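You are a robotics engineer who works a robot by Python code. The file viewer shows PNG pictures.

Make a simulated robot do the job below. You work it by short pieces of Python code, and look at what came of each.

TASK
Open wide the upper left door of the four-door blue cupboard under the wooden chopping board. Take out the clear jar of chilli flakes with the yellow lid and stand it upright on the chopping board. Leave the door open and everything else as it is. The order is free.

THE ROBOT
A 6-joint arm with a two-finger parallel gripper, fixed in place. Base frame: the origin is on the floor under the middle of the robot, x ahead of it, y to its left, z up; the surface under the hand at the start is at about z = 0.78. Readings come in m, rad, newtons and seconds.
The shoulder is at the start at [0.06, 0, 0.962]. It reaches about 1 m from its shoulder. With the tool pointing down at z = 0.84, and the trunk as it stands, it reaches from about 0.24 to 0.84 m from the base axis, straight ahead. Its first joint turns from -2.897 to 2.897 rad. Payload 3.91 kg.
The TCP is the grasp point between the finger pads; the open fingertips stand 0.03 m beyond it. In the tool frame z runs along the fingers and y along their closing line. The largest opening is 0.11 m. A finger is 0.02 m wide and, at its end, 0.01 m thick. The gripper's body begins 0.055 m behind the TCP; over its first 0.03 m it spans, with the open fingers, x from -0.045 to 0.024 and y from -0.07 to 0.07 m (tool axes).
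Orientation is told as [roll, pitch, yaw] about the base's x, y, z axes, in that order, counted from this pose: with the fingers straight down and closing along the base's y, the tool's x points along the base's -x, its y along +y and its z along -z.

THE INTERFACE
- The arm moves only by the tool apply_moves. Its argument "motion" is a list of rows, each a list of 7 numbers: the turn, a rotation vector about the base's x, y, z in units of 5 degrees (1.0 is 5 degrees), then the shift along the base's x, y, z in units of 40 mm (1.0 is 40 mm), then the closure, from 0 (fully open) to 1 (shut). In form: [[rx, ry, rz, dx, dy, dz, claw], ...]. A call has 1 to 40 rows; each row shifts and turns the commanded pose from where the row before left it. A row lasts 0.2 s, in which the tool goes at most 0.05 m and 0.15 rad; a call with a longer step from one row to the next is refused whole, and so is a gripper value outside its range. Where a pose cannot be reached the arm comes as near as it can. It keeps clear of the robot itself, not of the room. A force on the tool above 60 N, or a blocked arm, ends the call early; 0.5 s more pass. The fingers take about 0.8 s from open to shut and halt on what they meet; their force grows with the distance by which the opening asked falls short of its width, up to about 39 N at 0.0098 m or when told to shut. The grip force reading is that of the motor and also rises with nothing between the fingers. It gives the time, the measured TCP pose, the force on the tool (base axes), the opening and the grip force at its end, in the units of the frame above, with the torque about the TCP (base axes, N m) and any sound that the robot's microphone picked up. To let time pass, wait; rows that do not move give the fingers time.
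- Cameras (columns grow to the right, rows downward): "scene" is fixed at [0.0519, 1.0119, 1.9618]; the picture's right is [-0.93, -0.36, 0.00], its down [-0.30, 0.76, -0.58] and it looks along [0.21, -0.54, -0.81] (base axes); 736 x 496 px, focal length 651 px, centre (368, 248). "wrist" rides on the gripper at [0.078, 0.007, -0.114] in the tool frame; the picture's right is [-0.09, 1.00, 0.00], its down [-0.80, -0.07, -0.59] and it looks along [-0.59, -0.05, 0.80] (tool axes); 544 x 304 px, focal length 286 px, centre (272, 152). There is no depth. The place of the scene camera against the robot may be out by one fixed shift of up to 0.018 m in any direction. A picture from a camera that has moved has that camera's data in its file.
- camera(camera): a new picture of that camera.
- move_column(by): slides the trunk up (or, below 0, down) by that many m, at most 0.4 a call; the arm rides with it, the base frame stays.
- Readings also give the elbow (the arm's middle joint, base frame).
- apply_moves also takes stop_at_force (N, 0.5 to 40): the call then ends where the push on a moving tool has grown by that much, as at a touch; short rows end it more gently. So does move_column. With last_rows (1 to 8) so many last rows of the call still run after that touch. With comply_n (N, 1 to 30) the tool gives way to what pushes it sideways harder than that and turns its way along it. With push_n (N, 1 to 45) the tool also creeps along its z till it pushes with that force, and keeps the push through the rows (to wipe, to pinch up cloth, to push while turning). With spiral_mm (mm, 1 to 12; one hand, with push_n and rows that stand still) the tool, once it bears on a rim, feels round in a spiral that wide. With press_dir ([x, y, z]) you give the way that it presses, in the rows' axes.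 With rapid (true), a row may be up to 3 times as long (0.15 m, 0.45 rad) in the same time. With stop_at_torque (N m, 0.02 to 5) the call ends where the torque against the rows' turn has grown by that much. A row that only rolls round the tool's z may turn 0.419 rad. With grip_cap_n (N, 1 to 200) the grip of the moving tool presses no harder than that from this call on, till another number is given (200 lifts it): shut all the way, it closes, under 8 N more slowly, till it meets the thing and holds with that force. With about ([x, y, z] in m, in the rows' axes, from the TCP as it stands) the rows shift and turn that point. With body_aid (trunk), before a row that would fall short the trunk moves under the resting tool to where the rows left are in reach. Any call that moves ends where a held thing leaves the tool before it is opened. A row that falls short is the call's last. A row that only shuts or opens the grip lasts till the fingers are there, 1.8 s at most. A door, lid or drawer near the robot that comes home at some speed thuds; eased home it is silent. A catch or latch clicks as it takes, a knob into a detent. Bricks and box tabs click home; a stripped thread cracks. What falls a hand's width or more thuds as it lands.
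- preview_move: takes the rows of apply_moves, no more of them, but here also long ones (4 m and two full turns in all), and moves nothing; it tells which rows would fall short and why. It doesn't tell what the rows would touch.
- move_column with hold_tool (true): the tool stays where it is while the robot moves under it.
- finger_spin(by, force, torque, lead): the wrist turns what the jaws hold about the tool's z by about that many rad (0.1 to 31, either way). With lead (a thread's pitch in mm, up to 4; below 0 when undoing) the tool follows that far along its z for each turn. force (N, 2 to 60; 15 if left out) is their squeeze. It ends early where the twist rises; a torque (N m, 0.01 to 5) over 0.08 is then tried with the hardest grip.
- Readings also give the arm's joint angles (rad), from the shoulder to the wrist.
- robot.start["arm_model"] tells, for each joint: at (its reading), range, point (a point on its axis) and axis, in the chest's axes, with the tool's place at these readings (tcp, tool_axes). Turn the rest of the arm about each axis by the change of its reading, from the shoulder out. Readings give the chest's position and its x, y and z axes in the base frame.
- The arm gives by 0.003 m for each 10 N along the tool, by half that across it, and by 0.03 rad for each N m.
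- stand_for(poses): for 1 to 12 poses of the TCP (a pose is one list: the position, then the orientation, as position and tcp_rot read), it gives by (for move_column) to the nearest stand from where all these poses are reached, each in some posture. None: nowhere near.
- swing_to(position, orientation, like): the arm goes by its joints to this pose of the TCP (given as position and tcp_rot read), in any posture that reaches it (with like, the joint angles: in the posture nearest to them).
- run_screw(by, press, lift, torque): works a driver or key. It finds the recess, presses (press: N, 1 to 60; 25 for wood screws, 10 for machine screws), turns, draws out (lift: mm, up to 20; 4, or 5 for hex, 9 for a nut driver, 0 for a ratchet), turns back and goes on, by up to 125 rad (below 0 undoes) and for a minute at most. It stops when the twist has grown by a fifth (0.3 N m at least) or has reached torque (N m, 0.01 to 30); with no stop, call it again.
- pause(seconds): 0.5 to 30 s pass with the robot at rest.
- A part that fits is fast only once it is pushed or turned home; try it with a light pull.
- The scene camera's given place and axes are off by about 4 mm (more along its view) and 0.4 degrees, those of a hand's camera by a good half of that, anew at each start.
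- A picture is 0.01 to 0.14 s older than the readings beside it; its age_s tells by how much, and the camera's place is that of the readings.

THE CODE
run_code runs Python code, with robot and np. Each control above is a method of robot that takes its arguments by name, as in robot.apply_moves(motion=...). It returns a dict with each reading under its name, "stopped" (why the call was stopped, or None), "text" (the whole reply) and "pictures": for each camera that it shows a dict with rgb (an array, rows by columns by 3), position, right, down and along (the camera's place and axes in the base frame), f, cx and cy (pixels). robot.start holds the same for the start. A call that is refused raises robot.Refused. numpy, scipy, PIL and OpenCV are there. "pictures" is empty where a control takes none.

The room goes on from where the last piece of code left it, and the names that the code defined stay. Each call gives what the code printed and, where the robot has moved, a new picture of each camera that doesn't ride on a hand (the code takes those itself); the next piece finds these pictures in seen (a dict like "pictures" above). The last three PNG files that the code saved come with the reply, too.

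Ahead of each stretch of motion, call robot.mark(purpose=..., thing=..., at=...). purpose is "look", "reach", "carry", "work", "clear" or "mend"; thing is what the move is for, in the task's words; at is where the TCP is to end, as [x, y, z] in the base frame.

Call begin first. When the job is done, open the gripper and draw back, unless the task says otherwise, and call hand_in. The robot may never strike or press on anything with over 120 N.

Request:
begin()

```text
The code runs in /workdir/runs/start0.
clock: 0.0
position: [0.4941, 0.3374, 1.0977]
tcp_rot: [-0.001, 0.0, 0.0]
ft_force: [-0.7, 0.2, -0.1]
torque: [0.01, 0.01, 0.01]
gripper_width: 0.1097
finger_force: 0.1
joint angles: [-0.778, 0.557, 0.0, 1.011, 0.0, 1.573, 0.778]
elbow: [0.1904, 0.1311, 1.3516]
trunk travel left (down, up): [-0.377, 0.163]
chest position: [0.0009, 0.0015, 0.9625]
chest axes: [[1.0, -0.0002, -0.0008], [0.0002, 1.0, -0.0012], [0.0008, 0.0012, 1.0]]
at 0 s; pictures: scene
```

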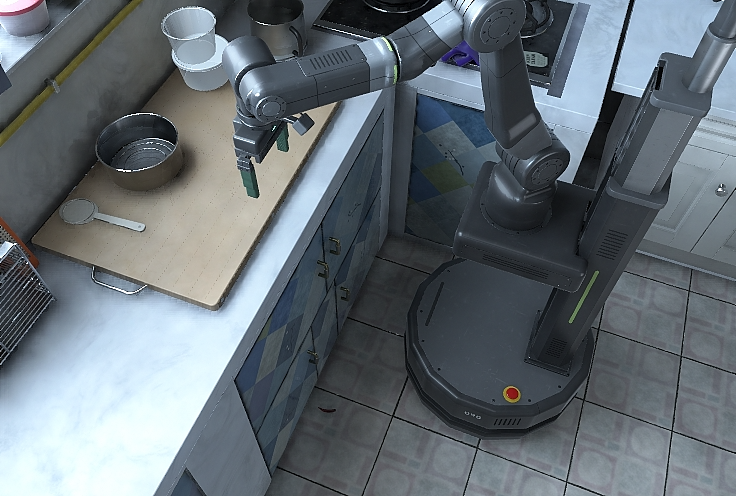

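```python
import json
from PIL import Image
s=robot.start
for k,v in s.items():
    if k not in('pictures',): print(k, v)
print(s['pictures'].keys())
sc=robot.camera(camera='scene')['pictures']['scene']
w=robot.camera(camera='wrist')['pictures']['wrist']
for p in (sc,w): print({k:v for k,v in p.items() if k!='rgb'})
Image.fromarray(sc['rgb']).resize((1472,992),Image.LANCZOS).save('a.png')
Image.fromarray(sc['rgb'][90:490,210:430]).resize((880,1600),Image.LANCZOS).save('b.png')
Image.fromarray(w['rgb']).resize((1088,608),Image.LANCZOS).save('c.png')
```

```text
stopped None
text clock: 0.0
position: [0.4941, 0.3374, 1.0977]
tcp_rot: [-0.001, 0.0, 0.0]
ft_force: [-0.7, 0.2, -0.1]
torque: [0.01, 0.01, 0.01]
gripper_width: 0.1097
finger_force: 0.1
joint angles: [-0.778, 0.557, 0.0, 1.011, 0.0, 1.573, 0.778]
elbow: [0.1904, 0.1311, 1.3516]
trunk travel left (down, up): [-0.377, 0.163]
chest position: [0.0009, 0.0015, 0.9625]
chest axes: [[1.0, -0.0002, -0.0008], [0.0002, 1.0, -0.0012], [0.0008, 0.0012, 1.0]]
clock 0.0
position [0.4941, 0.3374, 1.0977]
tcp_rot [-0.001, 0.0, 0.0]
ft_force [-0.7, 0.2, -0.1]
torque [0.01, 0.01, 0.01]
gripper_width 0.1097
finger_force 0.1
joint angles [-0.778, 0.557, 0.0, 1.011, 0.0, 1.573, 0.778]
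elbow [0.1904, 0.1311, 1.3516]
trunk travel left (down, up) [-0.377, 0.163]
chest position [0.0009, 0.0015, 0.9625]
chest axes [[1.0, -0.0002, -0.0008], [0.0002, 1.0, -0.0012], [0.0008, 0.0012, 1.0]]
arm_model {'at': [-0.77911, 0.55693, 0.0, 1.01124, 0.0, 1.57341, 0.77929], 'range': [[-2.86234, 2.86234], [-1.46608, 2.05949], [0.0, 0.0], [0.03491, 2.6529], [-2.86234, 2.86234], [-2.00713, 2.00713], [-3.00197, 3.00197]], 'point': [[0.0594, -0.0009, -0.1798], [0.0592, -0.0011, 0.0002], [0.1076, 0.0466, 0.1098], [0.1904, 0.1283, 0.3919], [0.2725, 0.2094, 0.3423], [0.4925, 0.335, 0.3433], [0.4925, 0.3351, 0.2733]], 'axis': [[0.0008, 0.0012, -1.0], [-0.7026, 0.7116, 0.0003], [0.0, 0.0, 0.0], [-0.7026, 0.7116, 0.0003], [0.7116, 0.7026, 0.004], [-0.7026, 0.7116, 0.0002], [0.0009, 0.0012, -1.0]], 'slides': [False, False, False, False, False, False, False], 'tcp': [0.4926, 0.3353, 0.1383], 'tool_axes': [[-1.0, 0.0002, -0.0009], [0.0002, 1.0, 0.0012], [0.0009, 0.0012, -1.0]]}
dict_keys(['scene', 'wrist'])
{'position': array([0.0519, 1.0119, 1.9618]), 'right': array([-0.9311, -0.3648,  0.    ]), 'down': array([-0.2968,  0.7575, -0.5815]), 'along': array([ 0.2121, -0.5415, -0.8135]), 'f': 651.1, 'cx': 368.0, 'cy': 248.0, 'age_s': 0.101}
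{'position': array([0.4174, 0.3445, 1.2109]), 'right': array([ 0.0878,  0.9962, -0.0014]), 'down': array([ 0.801 , -0.0697,  0.5946]), 'along': array([ 0.5922, -0.0533, -0.8041]), 'f': 286.1, 'cx': 272.0, 'cy': 152.0, 'age_s': 0.077}
at 0 s; pictures: a.png, b.png, c.png
```

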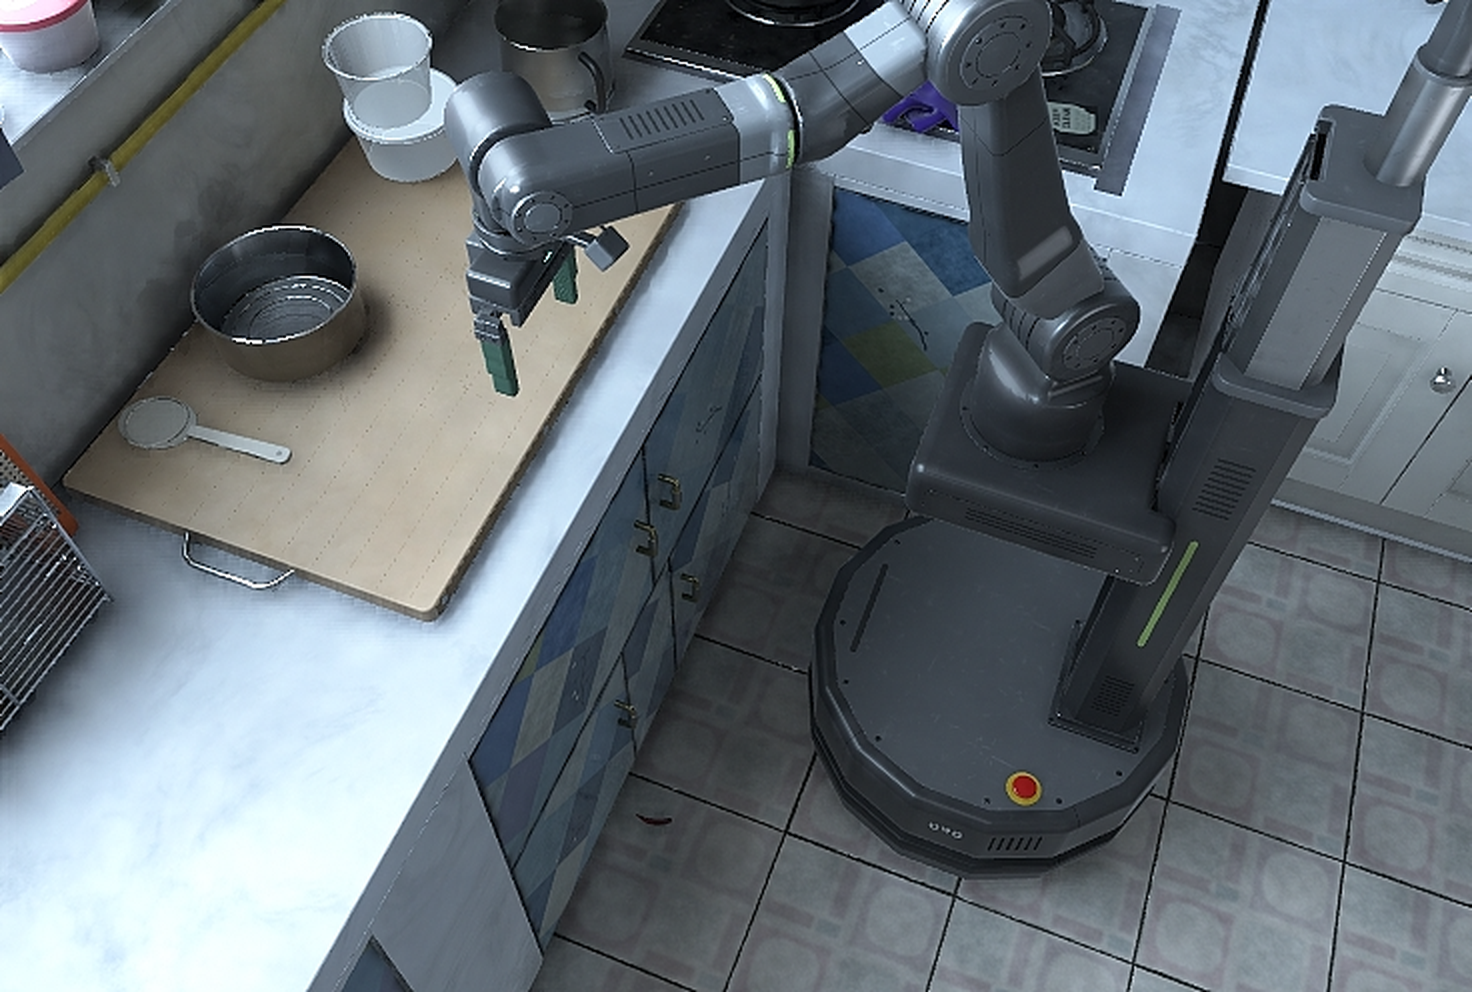

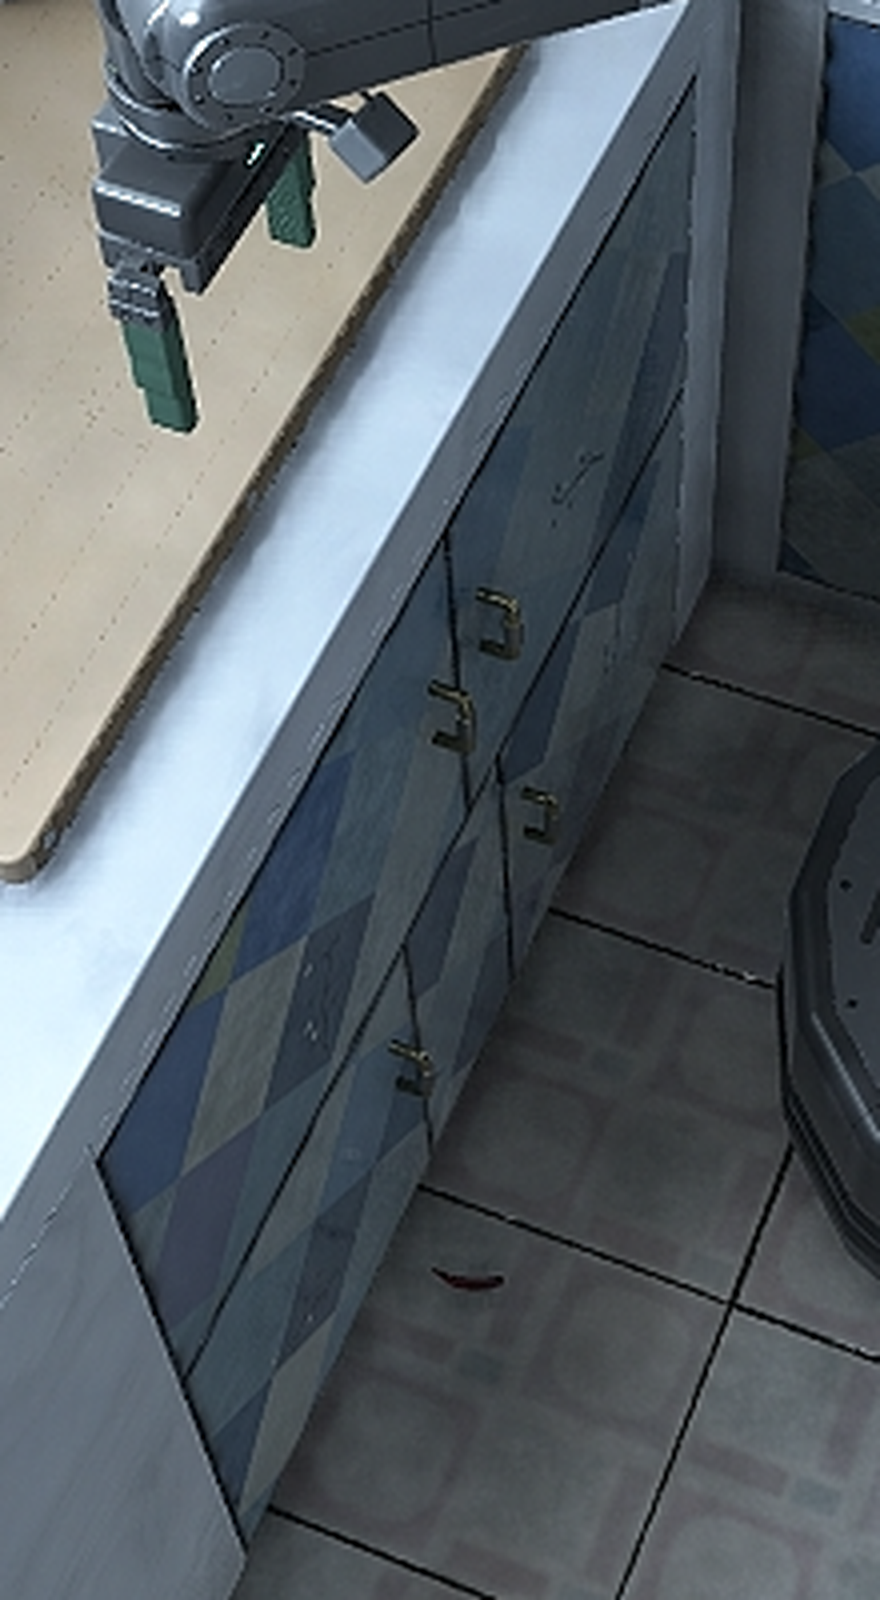

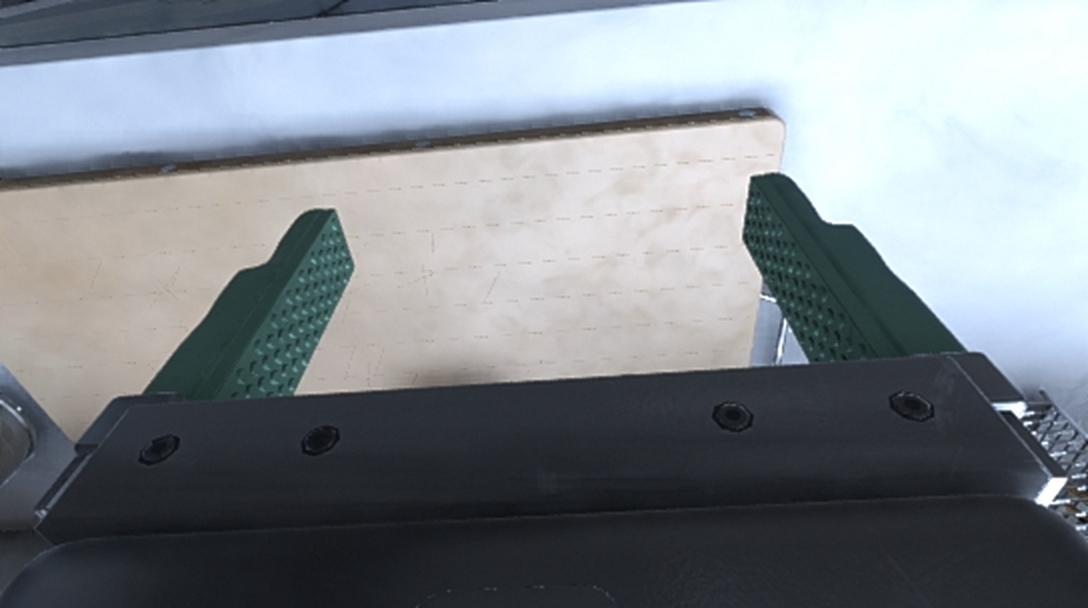

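```python
import cv2
from scipy.spatial.transform import Rotation as Rot
def ray(p,u,v):
    d=np.array(p['along'])+(u-p['cx'])/p['f']*np.array(p['right'])+(v-p['cy'])/p['f']*np.array(p['down'])
    return np.array(p['position']),d/np.linalg.norm(d)
def hit(p,u,v,ax,val):
    o,d=ray(p,u,v); return o+d*(val-o[ax])/d[ax]
def proj(p,X):
    X=np.array(X)-p['position']; z=X@p['along']
    return np.array([p['cx']+p['f']*(X@p['right'])/z,p['cy']+p['f']*(X@p['down'])/z])
def tri(*obs):
    A=np.zeros((3,3));b=np.zeros(3);rs=[ray(*o) for o in obs]
    for o,d in rs:
        M=np.eye(3)-np.outer(d,d);A+=M;b+=M@o
    X=np.linalg.solve(A,b)
    return X,[np.linalg.norm(np.cross(X-o,d)) for o,d in rs]
def crop(p,x0,y0,x1,y1,k,name,gain=1.0,step=10):
    im=p['rgb'][y0:y1,x0:x1].astype(float)
    im=(255*(im/255)**(1/gain)).clip(0,255).astype(np.uint8)
    im=cv2.resize(im,None,fx=k,fy=k,interpolation=cv2.INTER_CUBIC)
    for x in range((x0//step+1)*step,x1,step):
        X=int((x-x0)*k); cv2.line(im,(X,0),(X,8),(255,255,0),1); cv2.putText(im,str(x),(X-12,22),0,0.4,(255,255,0),1)
    for y in range((y0//step+1)*step,y1,step):
        Y=int((y-y0)*k); cv2.line(im,(0,Y),(8,Y),(255,255,0),1); cv2.putText(im,str(y),(10,Y+4),0,0.4,(255,255,0),1)
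    Image.fromarray(im).save(name)
np.set_printoptions(precision=4,suppress=True)
sc0=sc;w0=w
print('board corner',tri((sc,217,305),(w,390,59)))
for uv in [(0,33),(180,19),(355,0)]: print('w edge',[hit(w,*uv,2,z) for z in (0.76,)])
for uv in [(155,495),(210,396),(382,90)]: print('s edge',[hit(sc,*uv,2,z) for z in (0.76,)])
for uv in [(271,480),(318,379),(338,335),(388,235)]: print('floor',hit(sc,*uv,2,0))
for uv in [(217,305),(32,241),(338,102)]: print('board',hit(sc,*uv,2,0.78))
crop(sc,300,215,360,310,12,'a.png',1.6)
crop(sc,220,300,340,490,6,'b.png',1.6)
```

```text
board corner (array([0.5724, 0.4963, 0.8192]), [np.float64(0.009975545032988201), np.float64(0.009975545032988477)])
w edge [array([ 0.4928, -0.0726,  0.76  ])]
w edge [array([0.4974, 0.202 , 0.76  ])]
w edge [array([0.4947, 0.4543, 0.76  ])]
s edge [array([0.5215, 0.8552, 0.76  ])]
s edge [array([0.5228, 0.6551, 0.76  ])]
s edge [array([ 0.5239, -0.2985,  0.76  ])]
floor [0.5229 0.5944 0.    ]
floor [0.5239 0.2506 0.    ]
floor [0.5259 0.0797 0.    ]
floor [ 0.5153 -0.3773  0.    ]
board [0.6016 0.4779 0.78  ]
board [1.0705 0.4828 0.78  ]
board [ 0.6082 -0.1897  0.78  ]
at 0 s; pictures: a.png, b.png
```

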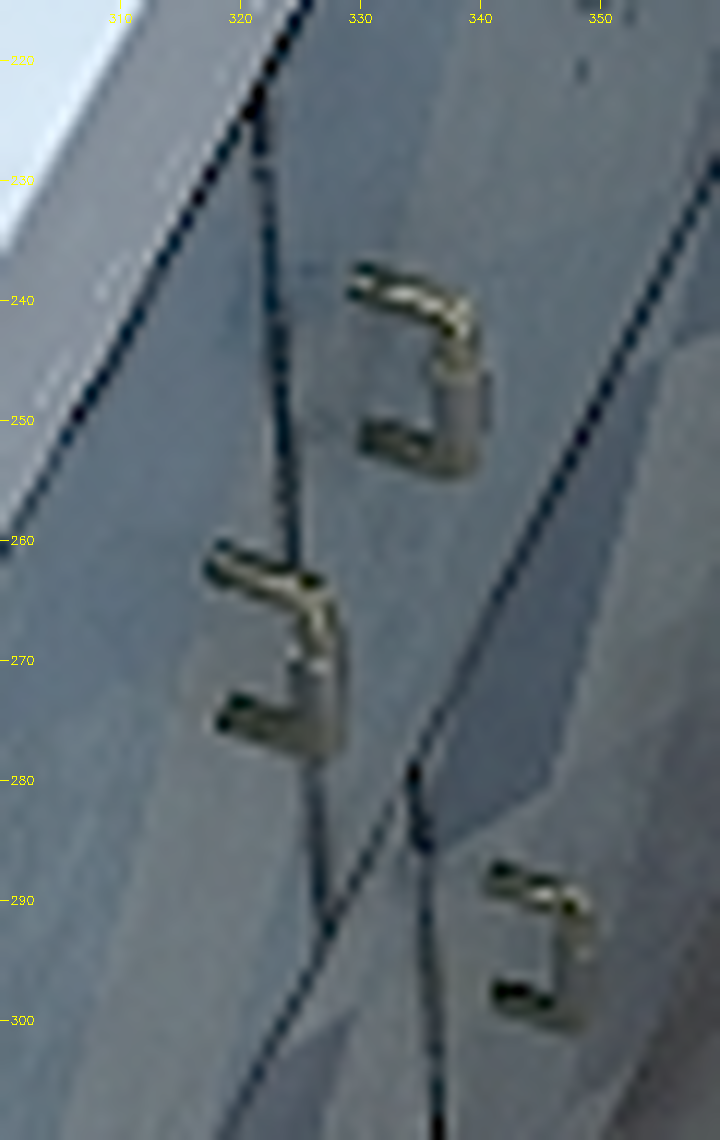

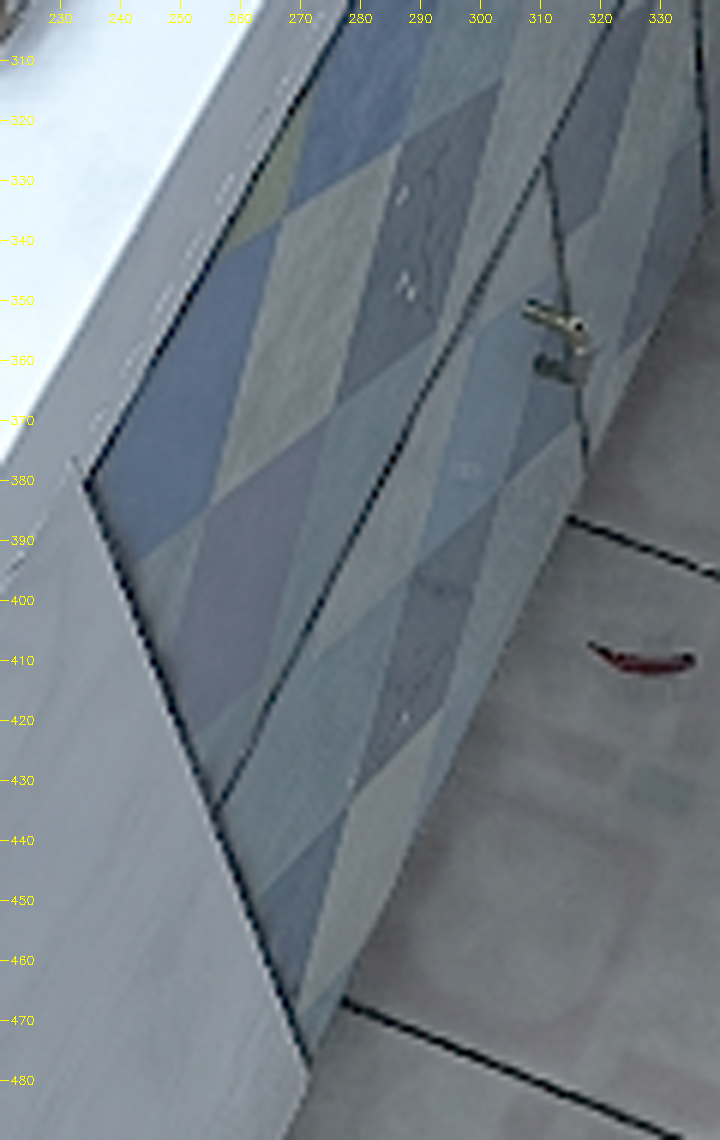

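```python
crop(sc,225,105,320,205,10,'a.png',1.5)
P=np.array(s['position'])
for sy in (1,-1):
    for sx in (1,-1):
        for t in (0.055,0.065):
            X=P+[sx*0.01,sy*t,-0.03]; print(sy,sx,t,proj(sc,X),proj(w,X))
print('cam',proj(sc,w['position']))
crop(w,0,0,272,150,5,'b.png',1.2,20)
crop(w,272,0,544,150,5,'c.png',1.2,20)
```

```text
1 1 0.055 [258.3991 201.0437] [368.9108 118.7742]
1 1 0.065 [255.825  205.0997] [386.669  117.4455]
1 -1 0.055 [268.4987 204.219 ] [373.1543  86.052 ]
1 -1 0.065 [265.9627 208.3049] [392.3153  84.5044]
-1 1 0.055 [285.2037 158.8074] [180.9282 132.8397]
-1 1 0.065 [287.5111 155.1716] [164.4805 134.0704]
-1 -1 0.055 [294.9015 161.6793] [170.9188 102.3867]
-1 -1 0.065 [297.1739 158.0181] [153.2757 103.8118]
cam [307.9313 137.9794]
at 0 s; pictures: a.png, b.png, c.png
```

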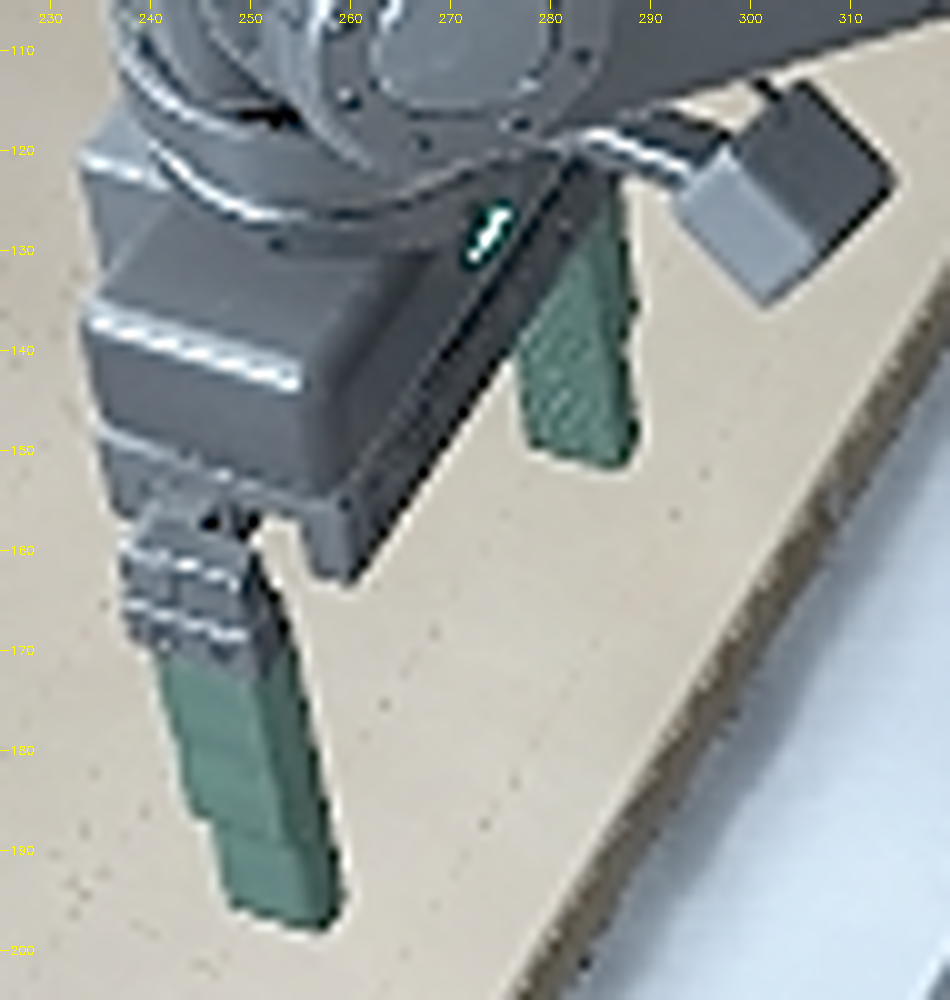

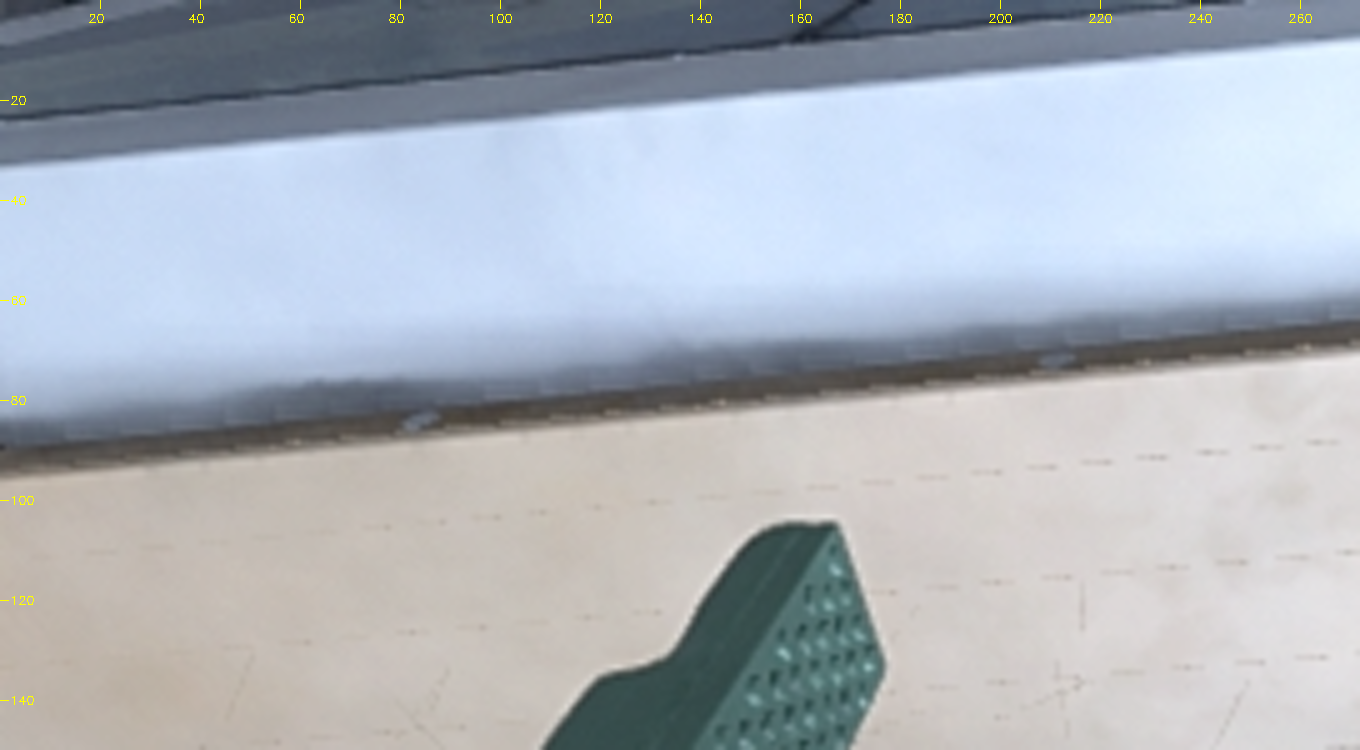

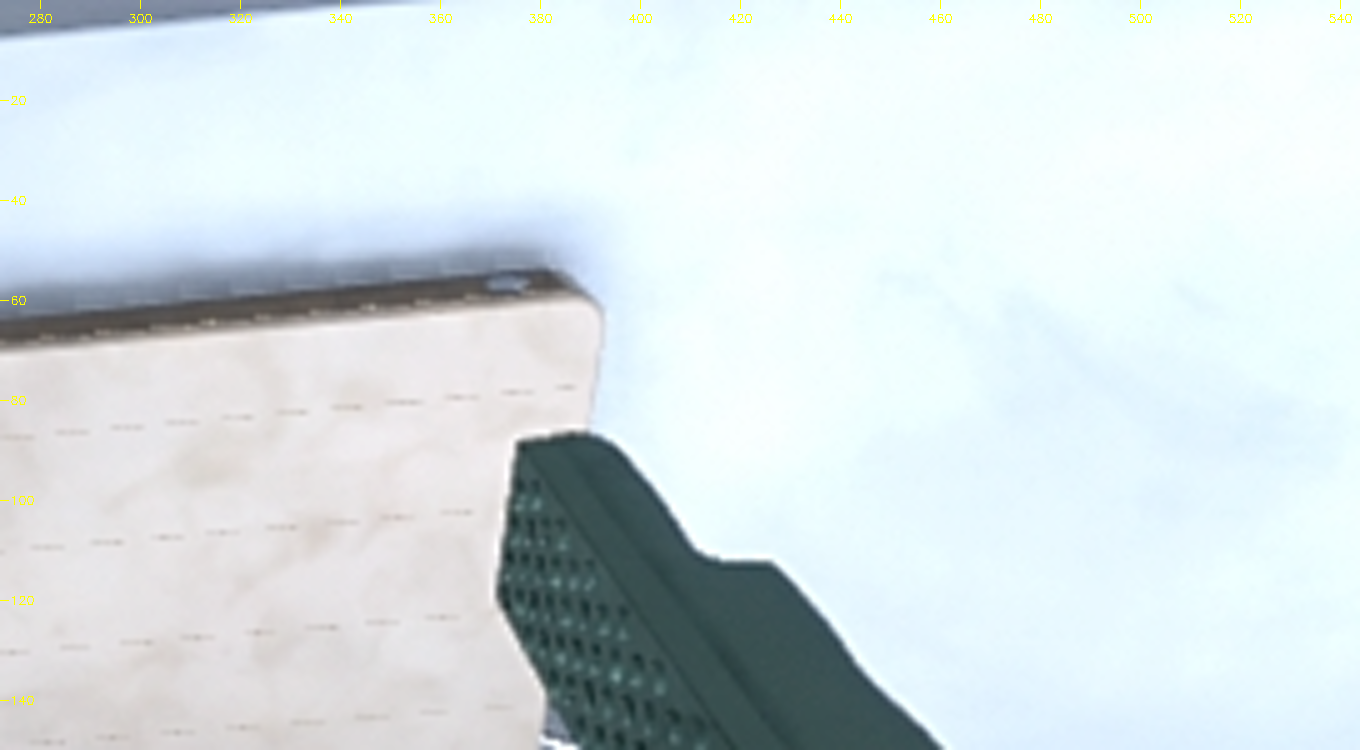

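```python
SH=0.0135*sc['right']+0.0165*sc['down']
def fix(p):
    q=dict(p); q['position']=np.array(p['position'])+SH; return q
S=fix(sc)
print(SH)
print('board corner',tri((S,217,307),(w,393,60)))
print('door gap top',tri((S,321.3,224),(w,159,8.5)))
for uv in [(0,33),(180,16.5),(355,0)]: print('w edge',hit(w,*uv,2,0.78))
for uv in [(155,495),(220,377),(300,236),(382,90)]: print('s edge',hit(S,*uv,2,0.78))
for uv in [(271.5,478),(318,379),(338,335),(388,235)]: print('floor',hit(S,*uv,2,0))
for X0 in (0.495,0.505):
  print(X0)
  for n,uv in dict(TL=(234.5,381),BL=(256,435.5),TR=(321.3,224),BR=(327.2,292.5),h_top=(318,261.5),h_bot=(319,274.5),h2top=(330,238),h2bot=(330.5,251),floorL=(271.5,478),RTR=(384,108)).items():
    print(n,hit(S,*uv,0,X0))
for uv in [(217,307),(32,241),(338,102)]: print('board',hit(S,*uv,2,0.805))
```

```text
[-0.0175  0.0076 -0.0096]
board corner (array([0.5683, 0.5042, 0.8028]), [np.float64(0.0013930058877983994), np.float64(0.0013930058877983705)])
door gap top (array([0.4935, 0.1521, 0.6906]), [np.float64(0.003265218170192772), np.float64(0.0032652181701927296)])
w edge [ 0.4894 -0.0541  0.78  ]
w edge [0.4907 0.2093 0.78  ]
w edge [0.4913 0.4494 0.78  ]
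s edge [0.4925 0.8667 0.78  ]
s edge [0.4951 0.6301 0.78  ]
s edge [0.4941 0.264  0.78  ]
s edge [ 0.4949 -0.2587  0.78  ]
floor [0.5043 0.5983 0.    ]
floor [0.5042 0.2619 0.    ]
floor [0.5061 0.0918 0.    ]
floor [ 0.4956 -0.3629  0.    ]
0.495
TL [0.495  0.5998 0.6981]
BL [0.495  0.601  0.3769]
TR [0.495  0.1562 0.6935]
BR [0.495  0.1599 0.3813]
h_top [0.495  0.1932 0.5818]
h_bot [0.495  0.1955 0.5246]
h2top [0.495  0.1156 0.5848]
h2bot [0.495  0.1188 0.5303]
floorL [0.495  0.6066 0.0388]
RTR [ 0.495  -0.2789  0.6991]
0.505
TL [0.505  0.5907 0.6709]
BL [0.505  0.5919 0.3427]
TR [0.505  0.1374 0.6662]
BR [0.505  0.1413 0.3472]
h_top [0.505  0.1752 0.552 ]
h_bot [0.505  0.1776 0.4937]
h2top [0.505  0.096  0.5551]
h2bot [0.505  0.0992 0.4994]
floorL [ 0.505   0.5977 -0.0028]
RTR [ 0.505  -0.3071  0.6719]
board [0.5657 0.5053 0.805 ]
board [1.0232 0.5059 0.805 ]
board [ 0.5744 -0.1469  0.805 ]
at 0 s; pictures: none, as the robot has not moved
```

```python
from scipy.optimize import least_squares
AM=s['arm_model']; q0=np.array(AM['at']); PT=np.array(AM['point']); AX=np.array(AM['axis']); RG=np.array(AM['range'])
R0=np.diag([-1.,1,-1])
def fk(q,cz=0.9625):
    R=np.eye(3);t=np.zeros(3);pts=[]
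    for i in range(7):
        pts.append(R@PT[i]+t)
        if i==2: continue
        Ri=Rot.from_rotvec(AX[i]/np.linalg.norm(AX[i])*(q[i]-q0[i])).as_matrix()
        t=t+R@(PT[i]-Ri@PT[i]);R=R@Ri
        if i==4: fw=R@(PT[4]+AX[4]*0.2448)+t
    c=np.array([0.001,0.0015,cz-0.002])
    return R@np.array(AM['tcp'])+t+c,R@np.array(AM['tool_axes']).T,np.array(pts+[fw])+c
IDX=[0,1,3,4,5,6]
def ik(P,R,qi,cz=0.9625):
    def full(x):
        q=np.zeros(7);q[IDX]=x;return q
    def f(x):
        p,r,_=fk(full(x),cz); return np.r_[p-P,0.3*Rot.from_matrix(r@R.T).as_rotvec()]
    r=least_squares(f,np.clip(np.array(qi)[IDX],RG[IDX,0]+1e-4,RG[IDX,1]-1e-4),bounds=(RG[IDX,0],RG[IDX,1]))
    return full(r.x),np.linalg.norm(r.fun)
def ori(tilt,yaw,roll=0): # tilt from straight down toward the heading
    return Rot.from_euler('z',yaw,degrees=True).as_matrix()@Rot.from_euler('y',-tilt,degrees=True).as_matrix()@R0@Rot.from_euler('z',roll,degrees=True).as_matrix()
def Rz(a): return Rot.from_euler('z',a,degrees=True).as_matrix()
H=np.array([0.497,0.598,0]);G=np.array([0.466,0.193,0.575])
for cz in (0.9625,0.88):
    q=q0.copy();print(cz)
    for a in np.linspace(0,1,6):
        q,e=ik(P+(G-P)*a,ori(28*a,0),q,cz)
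    for a in (0,15,30,45,60,75,85,90,95,100):
        T=H+Rz(-a)@(G-H); q,e=ik(T,ori(28,-a),q,cz); pts=fk(q,cz)[2]
        print(a,T,q.round(2),round(e,4),'elb',pts[3].round(3),'fw',pts[7].round(3),'wr',pts[5].round(3))
print('bar',hit(S,326.5,265,1,0.194),hit(S,326.7,277,1,0.194))
```

```text
0.9625
0 [0.466 0.193 0.575] [-0.43  1.31  0.    1.85 -2.59  0.48  3.  ] 0.0246 elb [0.426 0.167 1.121] fw [0.375 0.144 0.762] wr [0.383 0.209 0.762]
15 [0.3622 0.2148 0.575 ] [-0.79  1.29  0.    1.95 -1.95  0.49  3.  ] 0.0562 elb [0.341 0.284 1.129] fw [0.281 0.223 0.776] wr [0.306 0.283 0.77 ]
30 [0.2677 0.2628 0.575 ] [-1.23  1.3   0.    1.92 -1.23  0.46  3.  ] 0.0494 elb [0.193 0.378 1.125] fw [0.167 0.305 0.77 ] wr [0.208 0.356 0.765]
45 [0.1887 0.3335 0.575 ] [-1.53  1.32  0.    1.78 -0.7   0.53  3.  ] 0.0114 elb [0.075 0.404 1.118] fw [0.074 0.371 0.756] wr [0.126 0.411 0.758]
60 [0.1308 0.4223 0.575 ] [-1.65  1.35  0.    1.44 -0.28  0.82  2.94] 0.0 elb [0.027 0.407 1.105] fw [0.022 0.484 0.75 ] wr [0.083 0.506 0.756]
75 [0.0978 0.5231 0.575 ] [-1.65  1.45  0.    1.01 -0.08  1.17  3.  ] 0.0044 elb [0.026 0.419 1.063] fw [0.011 0.607 0.753] wr [0.076 0.617 0.756]
85 [0.0908 0.5936 0.575 ] [-1.61  1.57  0.    0.65  0.01  1.41  3.  ] 0.0316 elb [0.044 0.43  1.013] fw [0.035 0.687 0.757] wr [0.1   0.689 0.756]
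90 [0.092 0.629 0.575] [-1.58  1.64  0.    0.44  0.05  1.54  3.  ] 0.0492 elb [0.055 0.433 0.979] fw [0.051 0.722 0.759] wr [0.116 0.721 0.757]
95 [0.0962 0.6642 0.575 ] [-1.56  1.74  0.    0.2   0.07  1.67  3.  ] 0.0696 elb [0.065 0.433 0.938] fw [0.069 0.75  0.762] wr [0.134 0.748 0.758]
100 [0.1035 0.6989 0.575 ] [-1.54  1.8   0.    0.03  0.08  1.74  3.  ] 0.0934 elb [0.076 0.43  0.911] fw [0.088 0.764 0.769] wr [0.153 0.761 0.764]
0.88
0 [0.466 0.193 0.575] [-0.41  1.1   0.    1.98 -2.6   0.42  3.  ] 0.0098 elb [0.389 0.145 1.119] fw [0.366 0.135 0.757] wr [0.374 0.2   0.759]
15 [0.3622 0.2148 0.575 ] [-0.78  1.07  0.    2.11 -1.96  0.47  3.  ] 0.0351 elb [0.31  0.249 1.13 ] fw [0.266 0.205 0.772] wr [0.291 0.266 0.77 ]
30 [0.2677 0.2628 0.575 ] [-1.24  1.08  0.    2.08 -1.24  0.48  3.  ] 0.0287 elb [0.176 0.336 1.126] fw [0.158 0.284 0.766] wr [0.198 0.335 0.765]
45 [0.1887 0.3335 0.575 ] [-1.55  1.11  0.    1.89 -0.65  0.59  2.96] 0.0 elb [0.068 0.363 1.114] fw [0.068 0.364 0.75 ] wr [0.121 0.402 0.756]
60 [0.1308 0.4223 0.575 ] [-1.65  1.16  0.    1.53 -0.26  0.92  2.9 ] 0.0 elb [0.03  0.374 1.094] fw [0.021 0.486 0.749] wr [0.083 0.506 0.756]
75 [0.0978 0.5231 0.575 ] [-1.65  1.28  0.    1.1  -0.08  1.24  3.  ] 0.0028 elb [0.027 0.397 1.048] fw [0.01  0.607 0.752] wr [0.075 0.616 0.756]
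85 [0.0908 0.5936 0.575 ] [-1.61  1.41  0.    0.75  0.01  1.47  3.  ] 0.0317 elb [0.044 0.416 0.998] fw [0.034 0.687 0.757] wr [0.1   0.689 0.756]
90 [0.092 0.629 0.575] [-1.58  1.48  0.    0.56  0.04  1.58  3.  ] 0.0497 elb [0.055 0.424 0.966] fw [0.051 0.723 0.758] wr [0.116 0.722 0.756]
95 [0.0962 0.6642 0.575 ] [-1.56  1.58  0.    0.34  0.06  1.71  3.  ] 0.0698 elb [0.065 0.43  0.927] fw [0.068 0.753 0.76 ] wr [0.133 0.751 0.756]
100 [0.1035 0.6989 0.575 ] [-1.54  1.69  0.    0.08  0.06  1.84  3.  ] 0.0923 elb [0.074 0.433 0.879] fw [0.085 0.777 0.763] wr [0.15  0.774 0.759]
bar [0.4711 0.194  0.5799] [0.4738 0.194  0.5224]
at 0 s; pictures: none, as the robot has not moved
```

```python
G=np.array([0.467,0.194,0.565])
for tilt in (38,45):
  for cz in (0.9625,0.85,0.78):
    q=np.array([-0.43,1.3,0,1.85,-2.6,0.5,0]);print(tilt,cz)
    T=G-0.09*ori(tilt,0,180)[:,2];qq,e=ik(T,ori(tilt,0,180),q,cz);print('pre',qq.round(2),round(e,4))
    for a in (0,10,20,30,45,60,75,85,90,95):
        T=H+Rz(-a)@(G-H); q,e=ik(T,ori(tilt,-a,180),q,cz); pts=fk(q,cz)[2]
        print(a,q.round(2),round(e,4),'elb',pts[3].round(3),'fw',pts[7].round(3),'wr',pts[5].round(3))
```

```text
38 0.9625
pre [-0.51  1.25  0.    2.11 -2.74  0.86  0.14] 0.0
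0 [-0.42  1.41  0.    1.88 -2.78  0.8   0.09] 0.0 elb [0.44  0.172 1.078] fw [0.345 0.129 0.73 ] wr [0.341 0.194 0.727]
10 [-0.65  1.44  0.    1.99 -2.52  0.88  0.27] 0.0 elb [0.395 0.253 1.069] fw [0.276 0.163 0.737] wr [0.273 0.227 0.727]
20 [-0.94  1.43  0.    2.03 -2.18  0.8   0.43] 0.0 elb [0.307 0.339 1.069] fw [0.212 0.209 0.743] wr [0.212 0.272 0.726]
30 [-1.25  1.41  0.    1.98 -1.7   0.65  0.41] 0.0 elb [0.191 0.396 1.079] fw [0.148 0.264 0.743] wr [0.16  0.326 0.726]
45 [-1.59  1.39  0.    1.71 -0.73  0.69 -0.04] 0.0 elb [0.052 0.414 1.086] fw [0.053 0.378 0.725] wr [0.101 0.423 0.727]
60 [-1.67  1.43  0.    1.32 -0.3   1.03 -0.18] 0.0 elb [0.018 0.417 1.071] fw [0.009 0.507 0.719] wr [0.069 0.531 0.727]
75 [-1.66  1.55  0.    0.85 -0.11  1.4  -0.12] 0.0 elb [0.021 0.427 1.021] fw [0.002 0.633 0.722] wr [0.066 0.644 0.727]
85 [-1.63  1.7   0.    0.41 -0.01  1.69 -0.02] 0.0 elb [0.033 0.432 0.955] fw [0.016 0.714 0.726] wr [0.081 0.718 0.727]
90 [-1.61  1.85  0.    0.05  0.03  1.91  0.04] 0.0 elb [0.042 0.427 0.89 ] fw [0.028 0.752 0.728] wr [0.093 0.754 0.727]
95 [-1.6   1.84  0.    0.03  0.07  1.88  0.11] 0.028 elb [0.049 0.428 0.897] fw [0.041 0.758 0.744] wr [0.106 0.758 0.739]
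38 0.85
pre [-0.52  0.89  0.    2.23 -2.61  0.65 -0.01] 0.0
0 [-0.43  1.11  0.    2.04 -2.72  0.67  0.  ] 0.0 elb [0.389 0.151 1.086] fw [0.341 0.129 0.727] wr [0.341 0.194 0.727]
10 [-0.66  1.12  0.    2.17 -2.42  0.76  0.15] 0.0 elb [0.348 0.223 1.082] fw [0.269 0.163 0.732] wr [0.273 0.227 0.727]
20 [-0.97  1.12  0.    2.2  -2.02  0.72  0.26] 0.0 elb [0.266 0.3   1.082] fw [0.203 0.208 0.737] wr [0.212 0.272 0.727]
30 [-1.3   1.11  0.    2.14 -1.45  0.64  0.16] 0.0 elb [0.157 0.349 1.086] fw [0.135 0.266 0.733] wr [0.16  0.326 0.727]
45 [-1.6   1.12  0.    1.83 -0.62  0.81 -0.18] 0.0 elb [0.049 0.364 1.082] fw [0.049 0.384 0.719] wr [0.101 0.423 0.727]
60 [-1.67  1.19  0.    1.45 -0.28  1.14 -0.22] 0.0 elb [0.021 0.378 1.056] fw [0.008 0.509 0.718] wr [0.069 0.531 0.727]
75 [-1.66  1.33  0.    0.99 -0.1   1.49 -0.13] 0.0 elb [0.023 0.403 1.002] fw [0.002 0.634 0.721] wr [0.066 0.644 0.727]
85 [-1.63  1.47  0.    0.6  -0.01  1.74 -0.02] 0.0 elb [0.034 0.422 0.942] fw [0.016 0.714 0.726] wr [0.081 0.718 0.727]
90 [-1.61  1.58  0.    0.34  0.03  1.89  0.04] 0.0 elb [0.042 0.43  0.896] fw [0.028 0.752 0.728] wr [0.093 0.754 0.727]
95 [-1.59  1.67  0.    0.09  0.07  2.01  0.12] 0.0111 elb [0.05  0.433 0.854] fw [0.042 0.776 0.734] wr [0.107 0.777 0.73 ]
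38 0.78
pre [-0.55  0.65  0.    2.27 -2.39  0.49 -0.24] 0.0
0 [-0.44  0.9   0.    2.11 -2.61  0.54 -0.11] 0.0 elb [0.336 0.13  1.086] fw [0.335 0.129 0.722] wr [0.341 0.194 0.727]
10 [-0.68  0.9   0.    2.23 -2.27  0.66 -0.02] 0.0 elb [0.296 0.192 1.086] fw [0.261 0.163 0.726] wr [0.273 0.227 0.727]
20 [-1.01  0.89  0.    2.27 -1.8   0.67  0.03] 0.0 elb [0.221 0.258 1.087] fw [0.191 0.21  0.728] wr [0.212 0.272 0.727]
30 [-1.34  0.9   0.    2.18 -1.19  0.68 -0.1 ] 0.0 elb [0.128 0.298 1.085] fw [0.123 0.273 0.722] wr [0.16  0.326 0.727]
45 [-1.61  0.94  0.    1.87 -0.55  0.93 -0.28] 0.0 elb [0.049 0.318 1.072] fw [0.047 0.389 0.715] wr [0.101 0.423 0.727]
60 [-1.67  1.04  0.    1.48 -0.27  1.25 -0.25] 0.0 elb [0.025 0.344 1.039] fw [0.008 0.511 0.716] wr [0.069 0.531 0.727]
75 [-1.66  1.2   0.    1.03 -0.1   1.57 -0.14] 0.0 elb [0.025 0.381 0.981] fw [0.002 0.634 0.721] wr [0.066 0.644 0.727]
85 [-1.63  1.35  0.    0.65 -0.02  1.8  -0.02] 0.0 elb [0.035 0.408 0.921] fw [0.016 0.714 0.726] wr [0.081 0.718 0.727]
90 [-1.61  1.45  0.    0.4   0.03  1.95  0.04] 0.0 elb [0.042 0.421 0.878] fw [0.028 0.752 0.728] wr [0.093 0.754 0.727]
95 [-1.59  1.52  0.    0.24  0.07  2.01  0.12] 0.0154 elb [0.05  0.427 0.85 ] fw [0.042 0.772 0.734] wr [0.107 0.772 0.729]
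45 0.9625
pre [-0.56  1.34  0.    2.13 -2.7   1.07  0.19] 0.0
0 [-0.45  1.47  0.    1.89 -2.76  0.98  0.11] 0.0 elb [0.441 0.184 1.056] fw [0.327 0.129 0.715] wr [0.322 0.194 0.71 ]
10 [-0.7   1.49  0.    1.99 -2.45  1.03  0.3 ] 0.0 elb [0.384 0.274 1.047] fw [0.257 0.167 0.724] wr [0.255 0.231 0.71 ]
20 [-1.02  1.48  0.    2.01 -2.07  0.91  0.44] 0.0 elb [0.282 0.361 1.051] fw [0.193 0.216 0.73 ] wr [0.194 0.278 0.71 ]
30 [-1.33  1.45  0.    1.94 -1.55  0.75  0.36] 0.0 elb [0.16  0.409 1.062] fw [0.127 0.275 0.726] wr [0.143 0.336 0.71 ]
45 [-1.62  1.43  0.    1.64 -0.69  0.83 -0.06] 0.0 elb [0.038 0.419 1.07 ] fw [0.04  0.392 0.707] wr [0.088 0.436 0.71 ]
60 [-1.69  1.48  0.    1.24 -0.31  1.18 -0.18] 0.0 elb [0.012 0.421 1.051] fw [0.    0.523 0.702] wr [0.06  0.548 0.71 ]
75 [-1.67  1.61  0.    0.73 -0.12  1.57 -0.12] 0.0 elb [0.019 0.43  0.992] fw [-0.002  0.651  0.704] wr [0.062 0.662 0.71 ]
85 [-1.63  1.81  0.    0.2  -0.02  1.91 -0.02] 0.0 elb [0.033 0.429 0.908] fw [0.014 0.733 0.709] wr [0.079 0.737 0.71 ]
90 [-1.62  1.86  0.    0.03  0.03  2.    0.05] 0.0189 elb [0.041 0.426 0.885] fw [0.027 0.751 0.721] wr [0.092 0.753 0.72 ]
95 [-1.6   1.84  0.    0.03  0.08  1.96  0.12] 0.0477 elb [0.05  0.428 0.894] fw [0.042 0.756 0.738] wr [0.107 0.756 0.733]
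45 0.85
pre [-0.57  0.98  0.    2.27 -2.63  0.88  0.08] 0.0
0 [-0.45  1.16  0.    2.07 -2.72  0.86  0.05] 0.0 elb [0.396 0.164 1.067] fw [0.324 0.129 0.712] wr [0.322 0.194 0.71 ]
10 [-0.71  1.17  0.    2.18 -2.39  0.93  0.2 ] 0.0 elb [0.346 0.246 1.061] fw [0.252 0.166 0.719] wr [0.255 0.231 0.71 ]
20 [-1.04  1.17  0.    2.19 -1.95  0.85  0.29] 0.0 elb [0.249 0.325 1.064] fw [0.185 0.215 0.723] wr [0.194 0.278 0.71 ]
30 [-1.37  1.15  0.    2.1  -1.36  0.76  0.16] 0.0 elb [0.136 0.365 1.069] fw [0.118 0.276 0.717] wr [0.143 0.336 0.71 ]
45 [-1.63  1.16  0.    1.78 -0.62  0.94 -0.16] 0.0 elb [0.038 0.374 1.065] fw [0.037 0.396 0.702] wr [0.088 0.436 0.71 ]
60 [-1.69  1.24  0.    1.38 -0.3   1.28 -0.21] 0.0 elb [0.015 0.387 1.037] fw [-0.     0.524  0.7  ] wr [0.06  0.548 0.71 ]
75 [-1.67  1.39  0.    0.89 -0.12  1.64 -0.13] 0.0 elb [0.02  0.412 0.977] fw [-0.002  0.651  0.704] wr [0.062 0.662 0.71 ]
85 [-1.63  1.55  0.    0.46 -0.02  1.92 -0.02] 0.0 elb [0.033 0.428 0.907] fw [0.014 0.733 0.709] wr [0.079 0.737 0.71 ]
90 [-1.61  1.62  0.    0.27  0.03  2.01  0.04] 0.0124 elb [0.041 0.432 0.876] fw [0.027 0.758 0.716] wr [0.092 0.76  0.714]
95 [-1.59  1.65  0.    0.18  0.08  2.01  0.12] 0.0371 elb [0.05  0.433 0.866] fw [0.042 0.768 0.726] wr [0.107 0.768 0.721]
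45 0.78
pre [-0.58  0.73  0.    2.32 -2.5   0.71 -0.08] 0.0
0 [-0.46  0.95  0.    2.14 -2.65  0.73 -0.04] 0.0 elb [0.347 0.142 1.07 ] fw [0.32  0.129 0.708] wr [0.322 0.194 0.71 ]
10 [-0.73  0.95  0.    2.25 -2.28  0.82  0.06] 0.0 elb [0.3   0.213 1.069] fw [0.246 0.166 0.713] wr [0.255 0.231 0.71 ]
20 [-1.08  0.95  0.    2.26 -1.78  0.8   0.1 ] 0.0 elb [0.212 0.282 1.07 ] fw [0.176 0.216 0.714] wr [0.194 0.278 0.71 ]
30 [-1.4   0.95  0.    2.15 -1.18  0.8  -0.05] 0.0 elb [0.115 0.316 1.069] fw [0.109 0.28  0.708] wr [0.143 0.336 0.71 ]
45 [-1.63  0.99  0.    1.83 -0.57  1.05 -0.25] 0.0 elb [0.039 0.332 1.056] fw [0.035 0.399 0.699] wr [0.088 0.436 0.71 ]
60 [-1.69  1.09  0.    1.42 -0.29  1.37 -0.24] 0.0 elb [0.019 0.357 1.02 ] fw [-0.001  0.525  0.699] wr [0.06  0.548 0.71 ]
75 [-1.67  1.26  0.    0.95 -0.12  1.71 -0.14] 0.0 elb [0.022 0.393 0.957] fw [-0.002  0.652  0.704] wr [0.062 0.662 0.71 ]
85 [-1.63  1.43  0.    0.53 -0.02  1.97 -0.03] 0.0 elb [0.034 0.418 0.889] fw [0.014 0.733 0.709] wr [0.079 0.737 0.71 ]
90 [-1.62  1.47  0.    0.4   0.03  2.01  0.04] 0.0189 elb [0.041 0.423 0.87 ] fw [0.027 0.751 0.716] wr [0.092 0.754 0.714]
95 [-1.59  1.5   0.    0.31  0.08  2.01  0.12] 0.0424 elb [0.05  0.426 0.858] fw [0.042 0.763 0.724] wr [0.107 0.764 0.719]
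at 0 s; pictures: none, as the robot has not moved
```

```python
def totool(X): return R0.T@(X-P)
for y in (0.355,0.365):
  print(y,[totool(hit(S,*uv,1,y)).round(3) for uv in [(292.5,125.5),(302,135.5),(306.5,129.5),(297.5,120.5)]])
for y in (0.333,0.323):
  print(y,[totool(hit(S,*uv,1,y)).round(3) for uv in [(314.5,123),(305.5,113)]])
print('body',[totool(hit(S,*uv,1,0.3374+0.07)).round(3) for uv in [(233,136),(256,143),(236.5,156),(258,163)]])
def toeul(R): return Rot.from_matrix(R@R0.T).as_euler('xyz')
def fromeul(e): return Rot.from_euler('xyz',e).as_matrix()@R0
def pose(r): return np.array(r['position']),fromeul(r['tcp_rot'])
def rows_from(poses,claws,P0,Rr):
    rows=[]
    for (p,R),c in zip(poses,claws):
        rv=Rot.from_matrix(R@Rr.T).as_rotvec()
        rows.append([*(np.degrees(rv)/5),*((p-P0)/0.04),float(c)]);P0,Rr=p,R
    return [[float(x) for x in r] for r in rows]
# joint space straight line from start to the pre-grasp
Rg=ori(35,0,180); PRE=G-0.10*Rg[:,2]
qp,e=ik(PRE,Rg,[-0.5,0.9,0,2.2,-2.6,0.6,0],0.87);print(PRE,qp,e)
for a in np.linspace(0,1,11):
    p,R,pts=fk(q0+(qp-q0)*a,0.87);print(a.round(1),p.round(3),R[:,2].round(2),R[:,0].round(2))
```

```text
0.355 [array([ 0.07 ,  0.018, -0.125]), array([ 0.086,  0.018, -0.109]), array([ 0.095,  0.018, -0.125]), array([ 0.081,  0.018, -0.14 ])]
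0.365 [array([ 0.076,  0.028, -0.136]), array([ 0.091,  0.028, -0.12 ]), array([ 0.1  ,  0.028, -0.136]), array([ 0.086,  0.028, -0.15 ])]
0.333 [array([ 0.099, -0.004, -0.121]), array([ 0.084, -0.004, -0.138])]
0.323 [array([ 0.093, -0.014, -0.11 ]), array([ 0.079, -0.014, -0.127])]
body [array([-0.009,  0.07 , -0.122]), array([ 0.032,  0.07 , -0.121]), array([-0.011,  0.07 , -0.076]), array([ 0.028,  0.07 , -0.074])]
[0.4096 0.194  0.6469] [-0.5081  0.8999  0.      2.2186 -2.615   0.5901 -0.0223] 6.21540814839833e-14
0.0 [0.494 0.337 1.006] [ 0.  0. -1.] [-1.  0. -0.]
0.1 [0.532 0.284 0.969] [ 0.14 -0.22 -0.97] [-0.99 -0.1  -0.12]
0.2 [0.564 0.237 0.943] [ 0.27 -0.41 -0.87] [-0.95 -0.27 -0.17]
0.3 [0.589 0.203 0.924] [ 0.4  -0.55 -0.74] [-0.87 -0.48 -0.12]
0.4 [0.607 0.183 0.905] [ 0.53 -0.6  -0.6 ] [-0.74 -0.68  0.03]
0.5 [0.617 0.178 0.88 ] [ 0.65 -0.58 -0.49] [-0.54 -0.81  0.23]
0.6 [0.613 0.183 0.844] [ 0.75 -0.49 -0.44] [-0.28 -0.84  0.46]
0.7 [0.593 0.192 0.798] [ 0.81 -0.36 -0.47] [ 0.03 -0.77  0.64]
0.8 [0.553 0.201 0.744] [ 0.81 -0.22 -0.55] [ 0.35 -0.58  0.74]
0.9 [0.491 0.202 0.691] [ 0.73 -0.09 -0.68] [ 0.63 -0.31  0.71]
1.0 [0.41  0.194 0.647] [ 0.57 -0.   -0.82] [0.82 0.   0.57]
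at 0 s; pictures: none, as the robot has not moved
```

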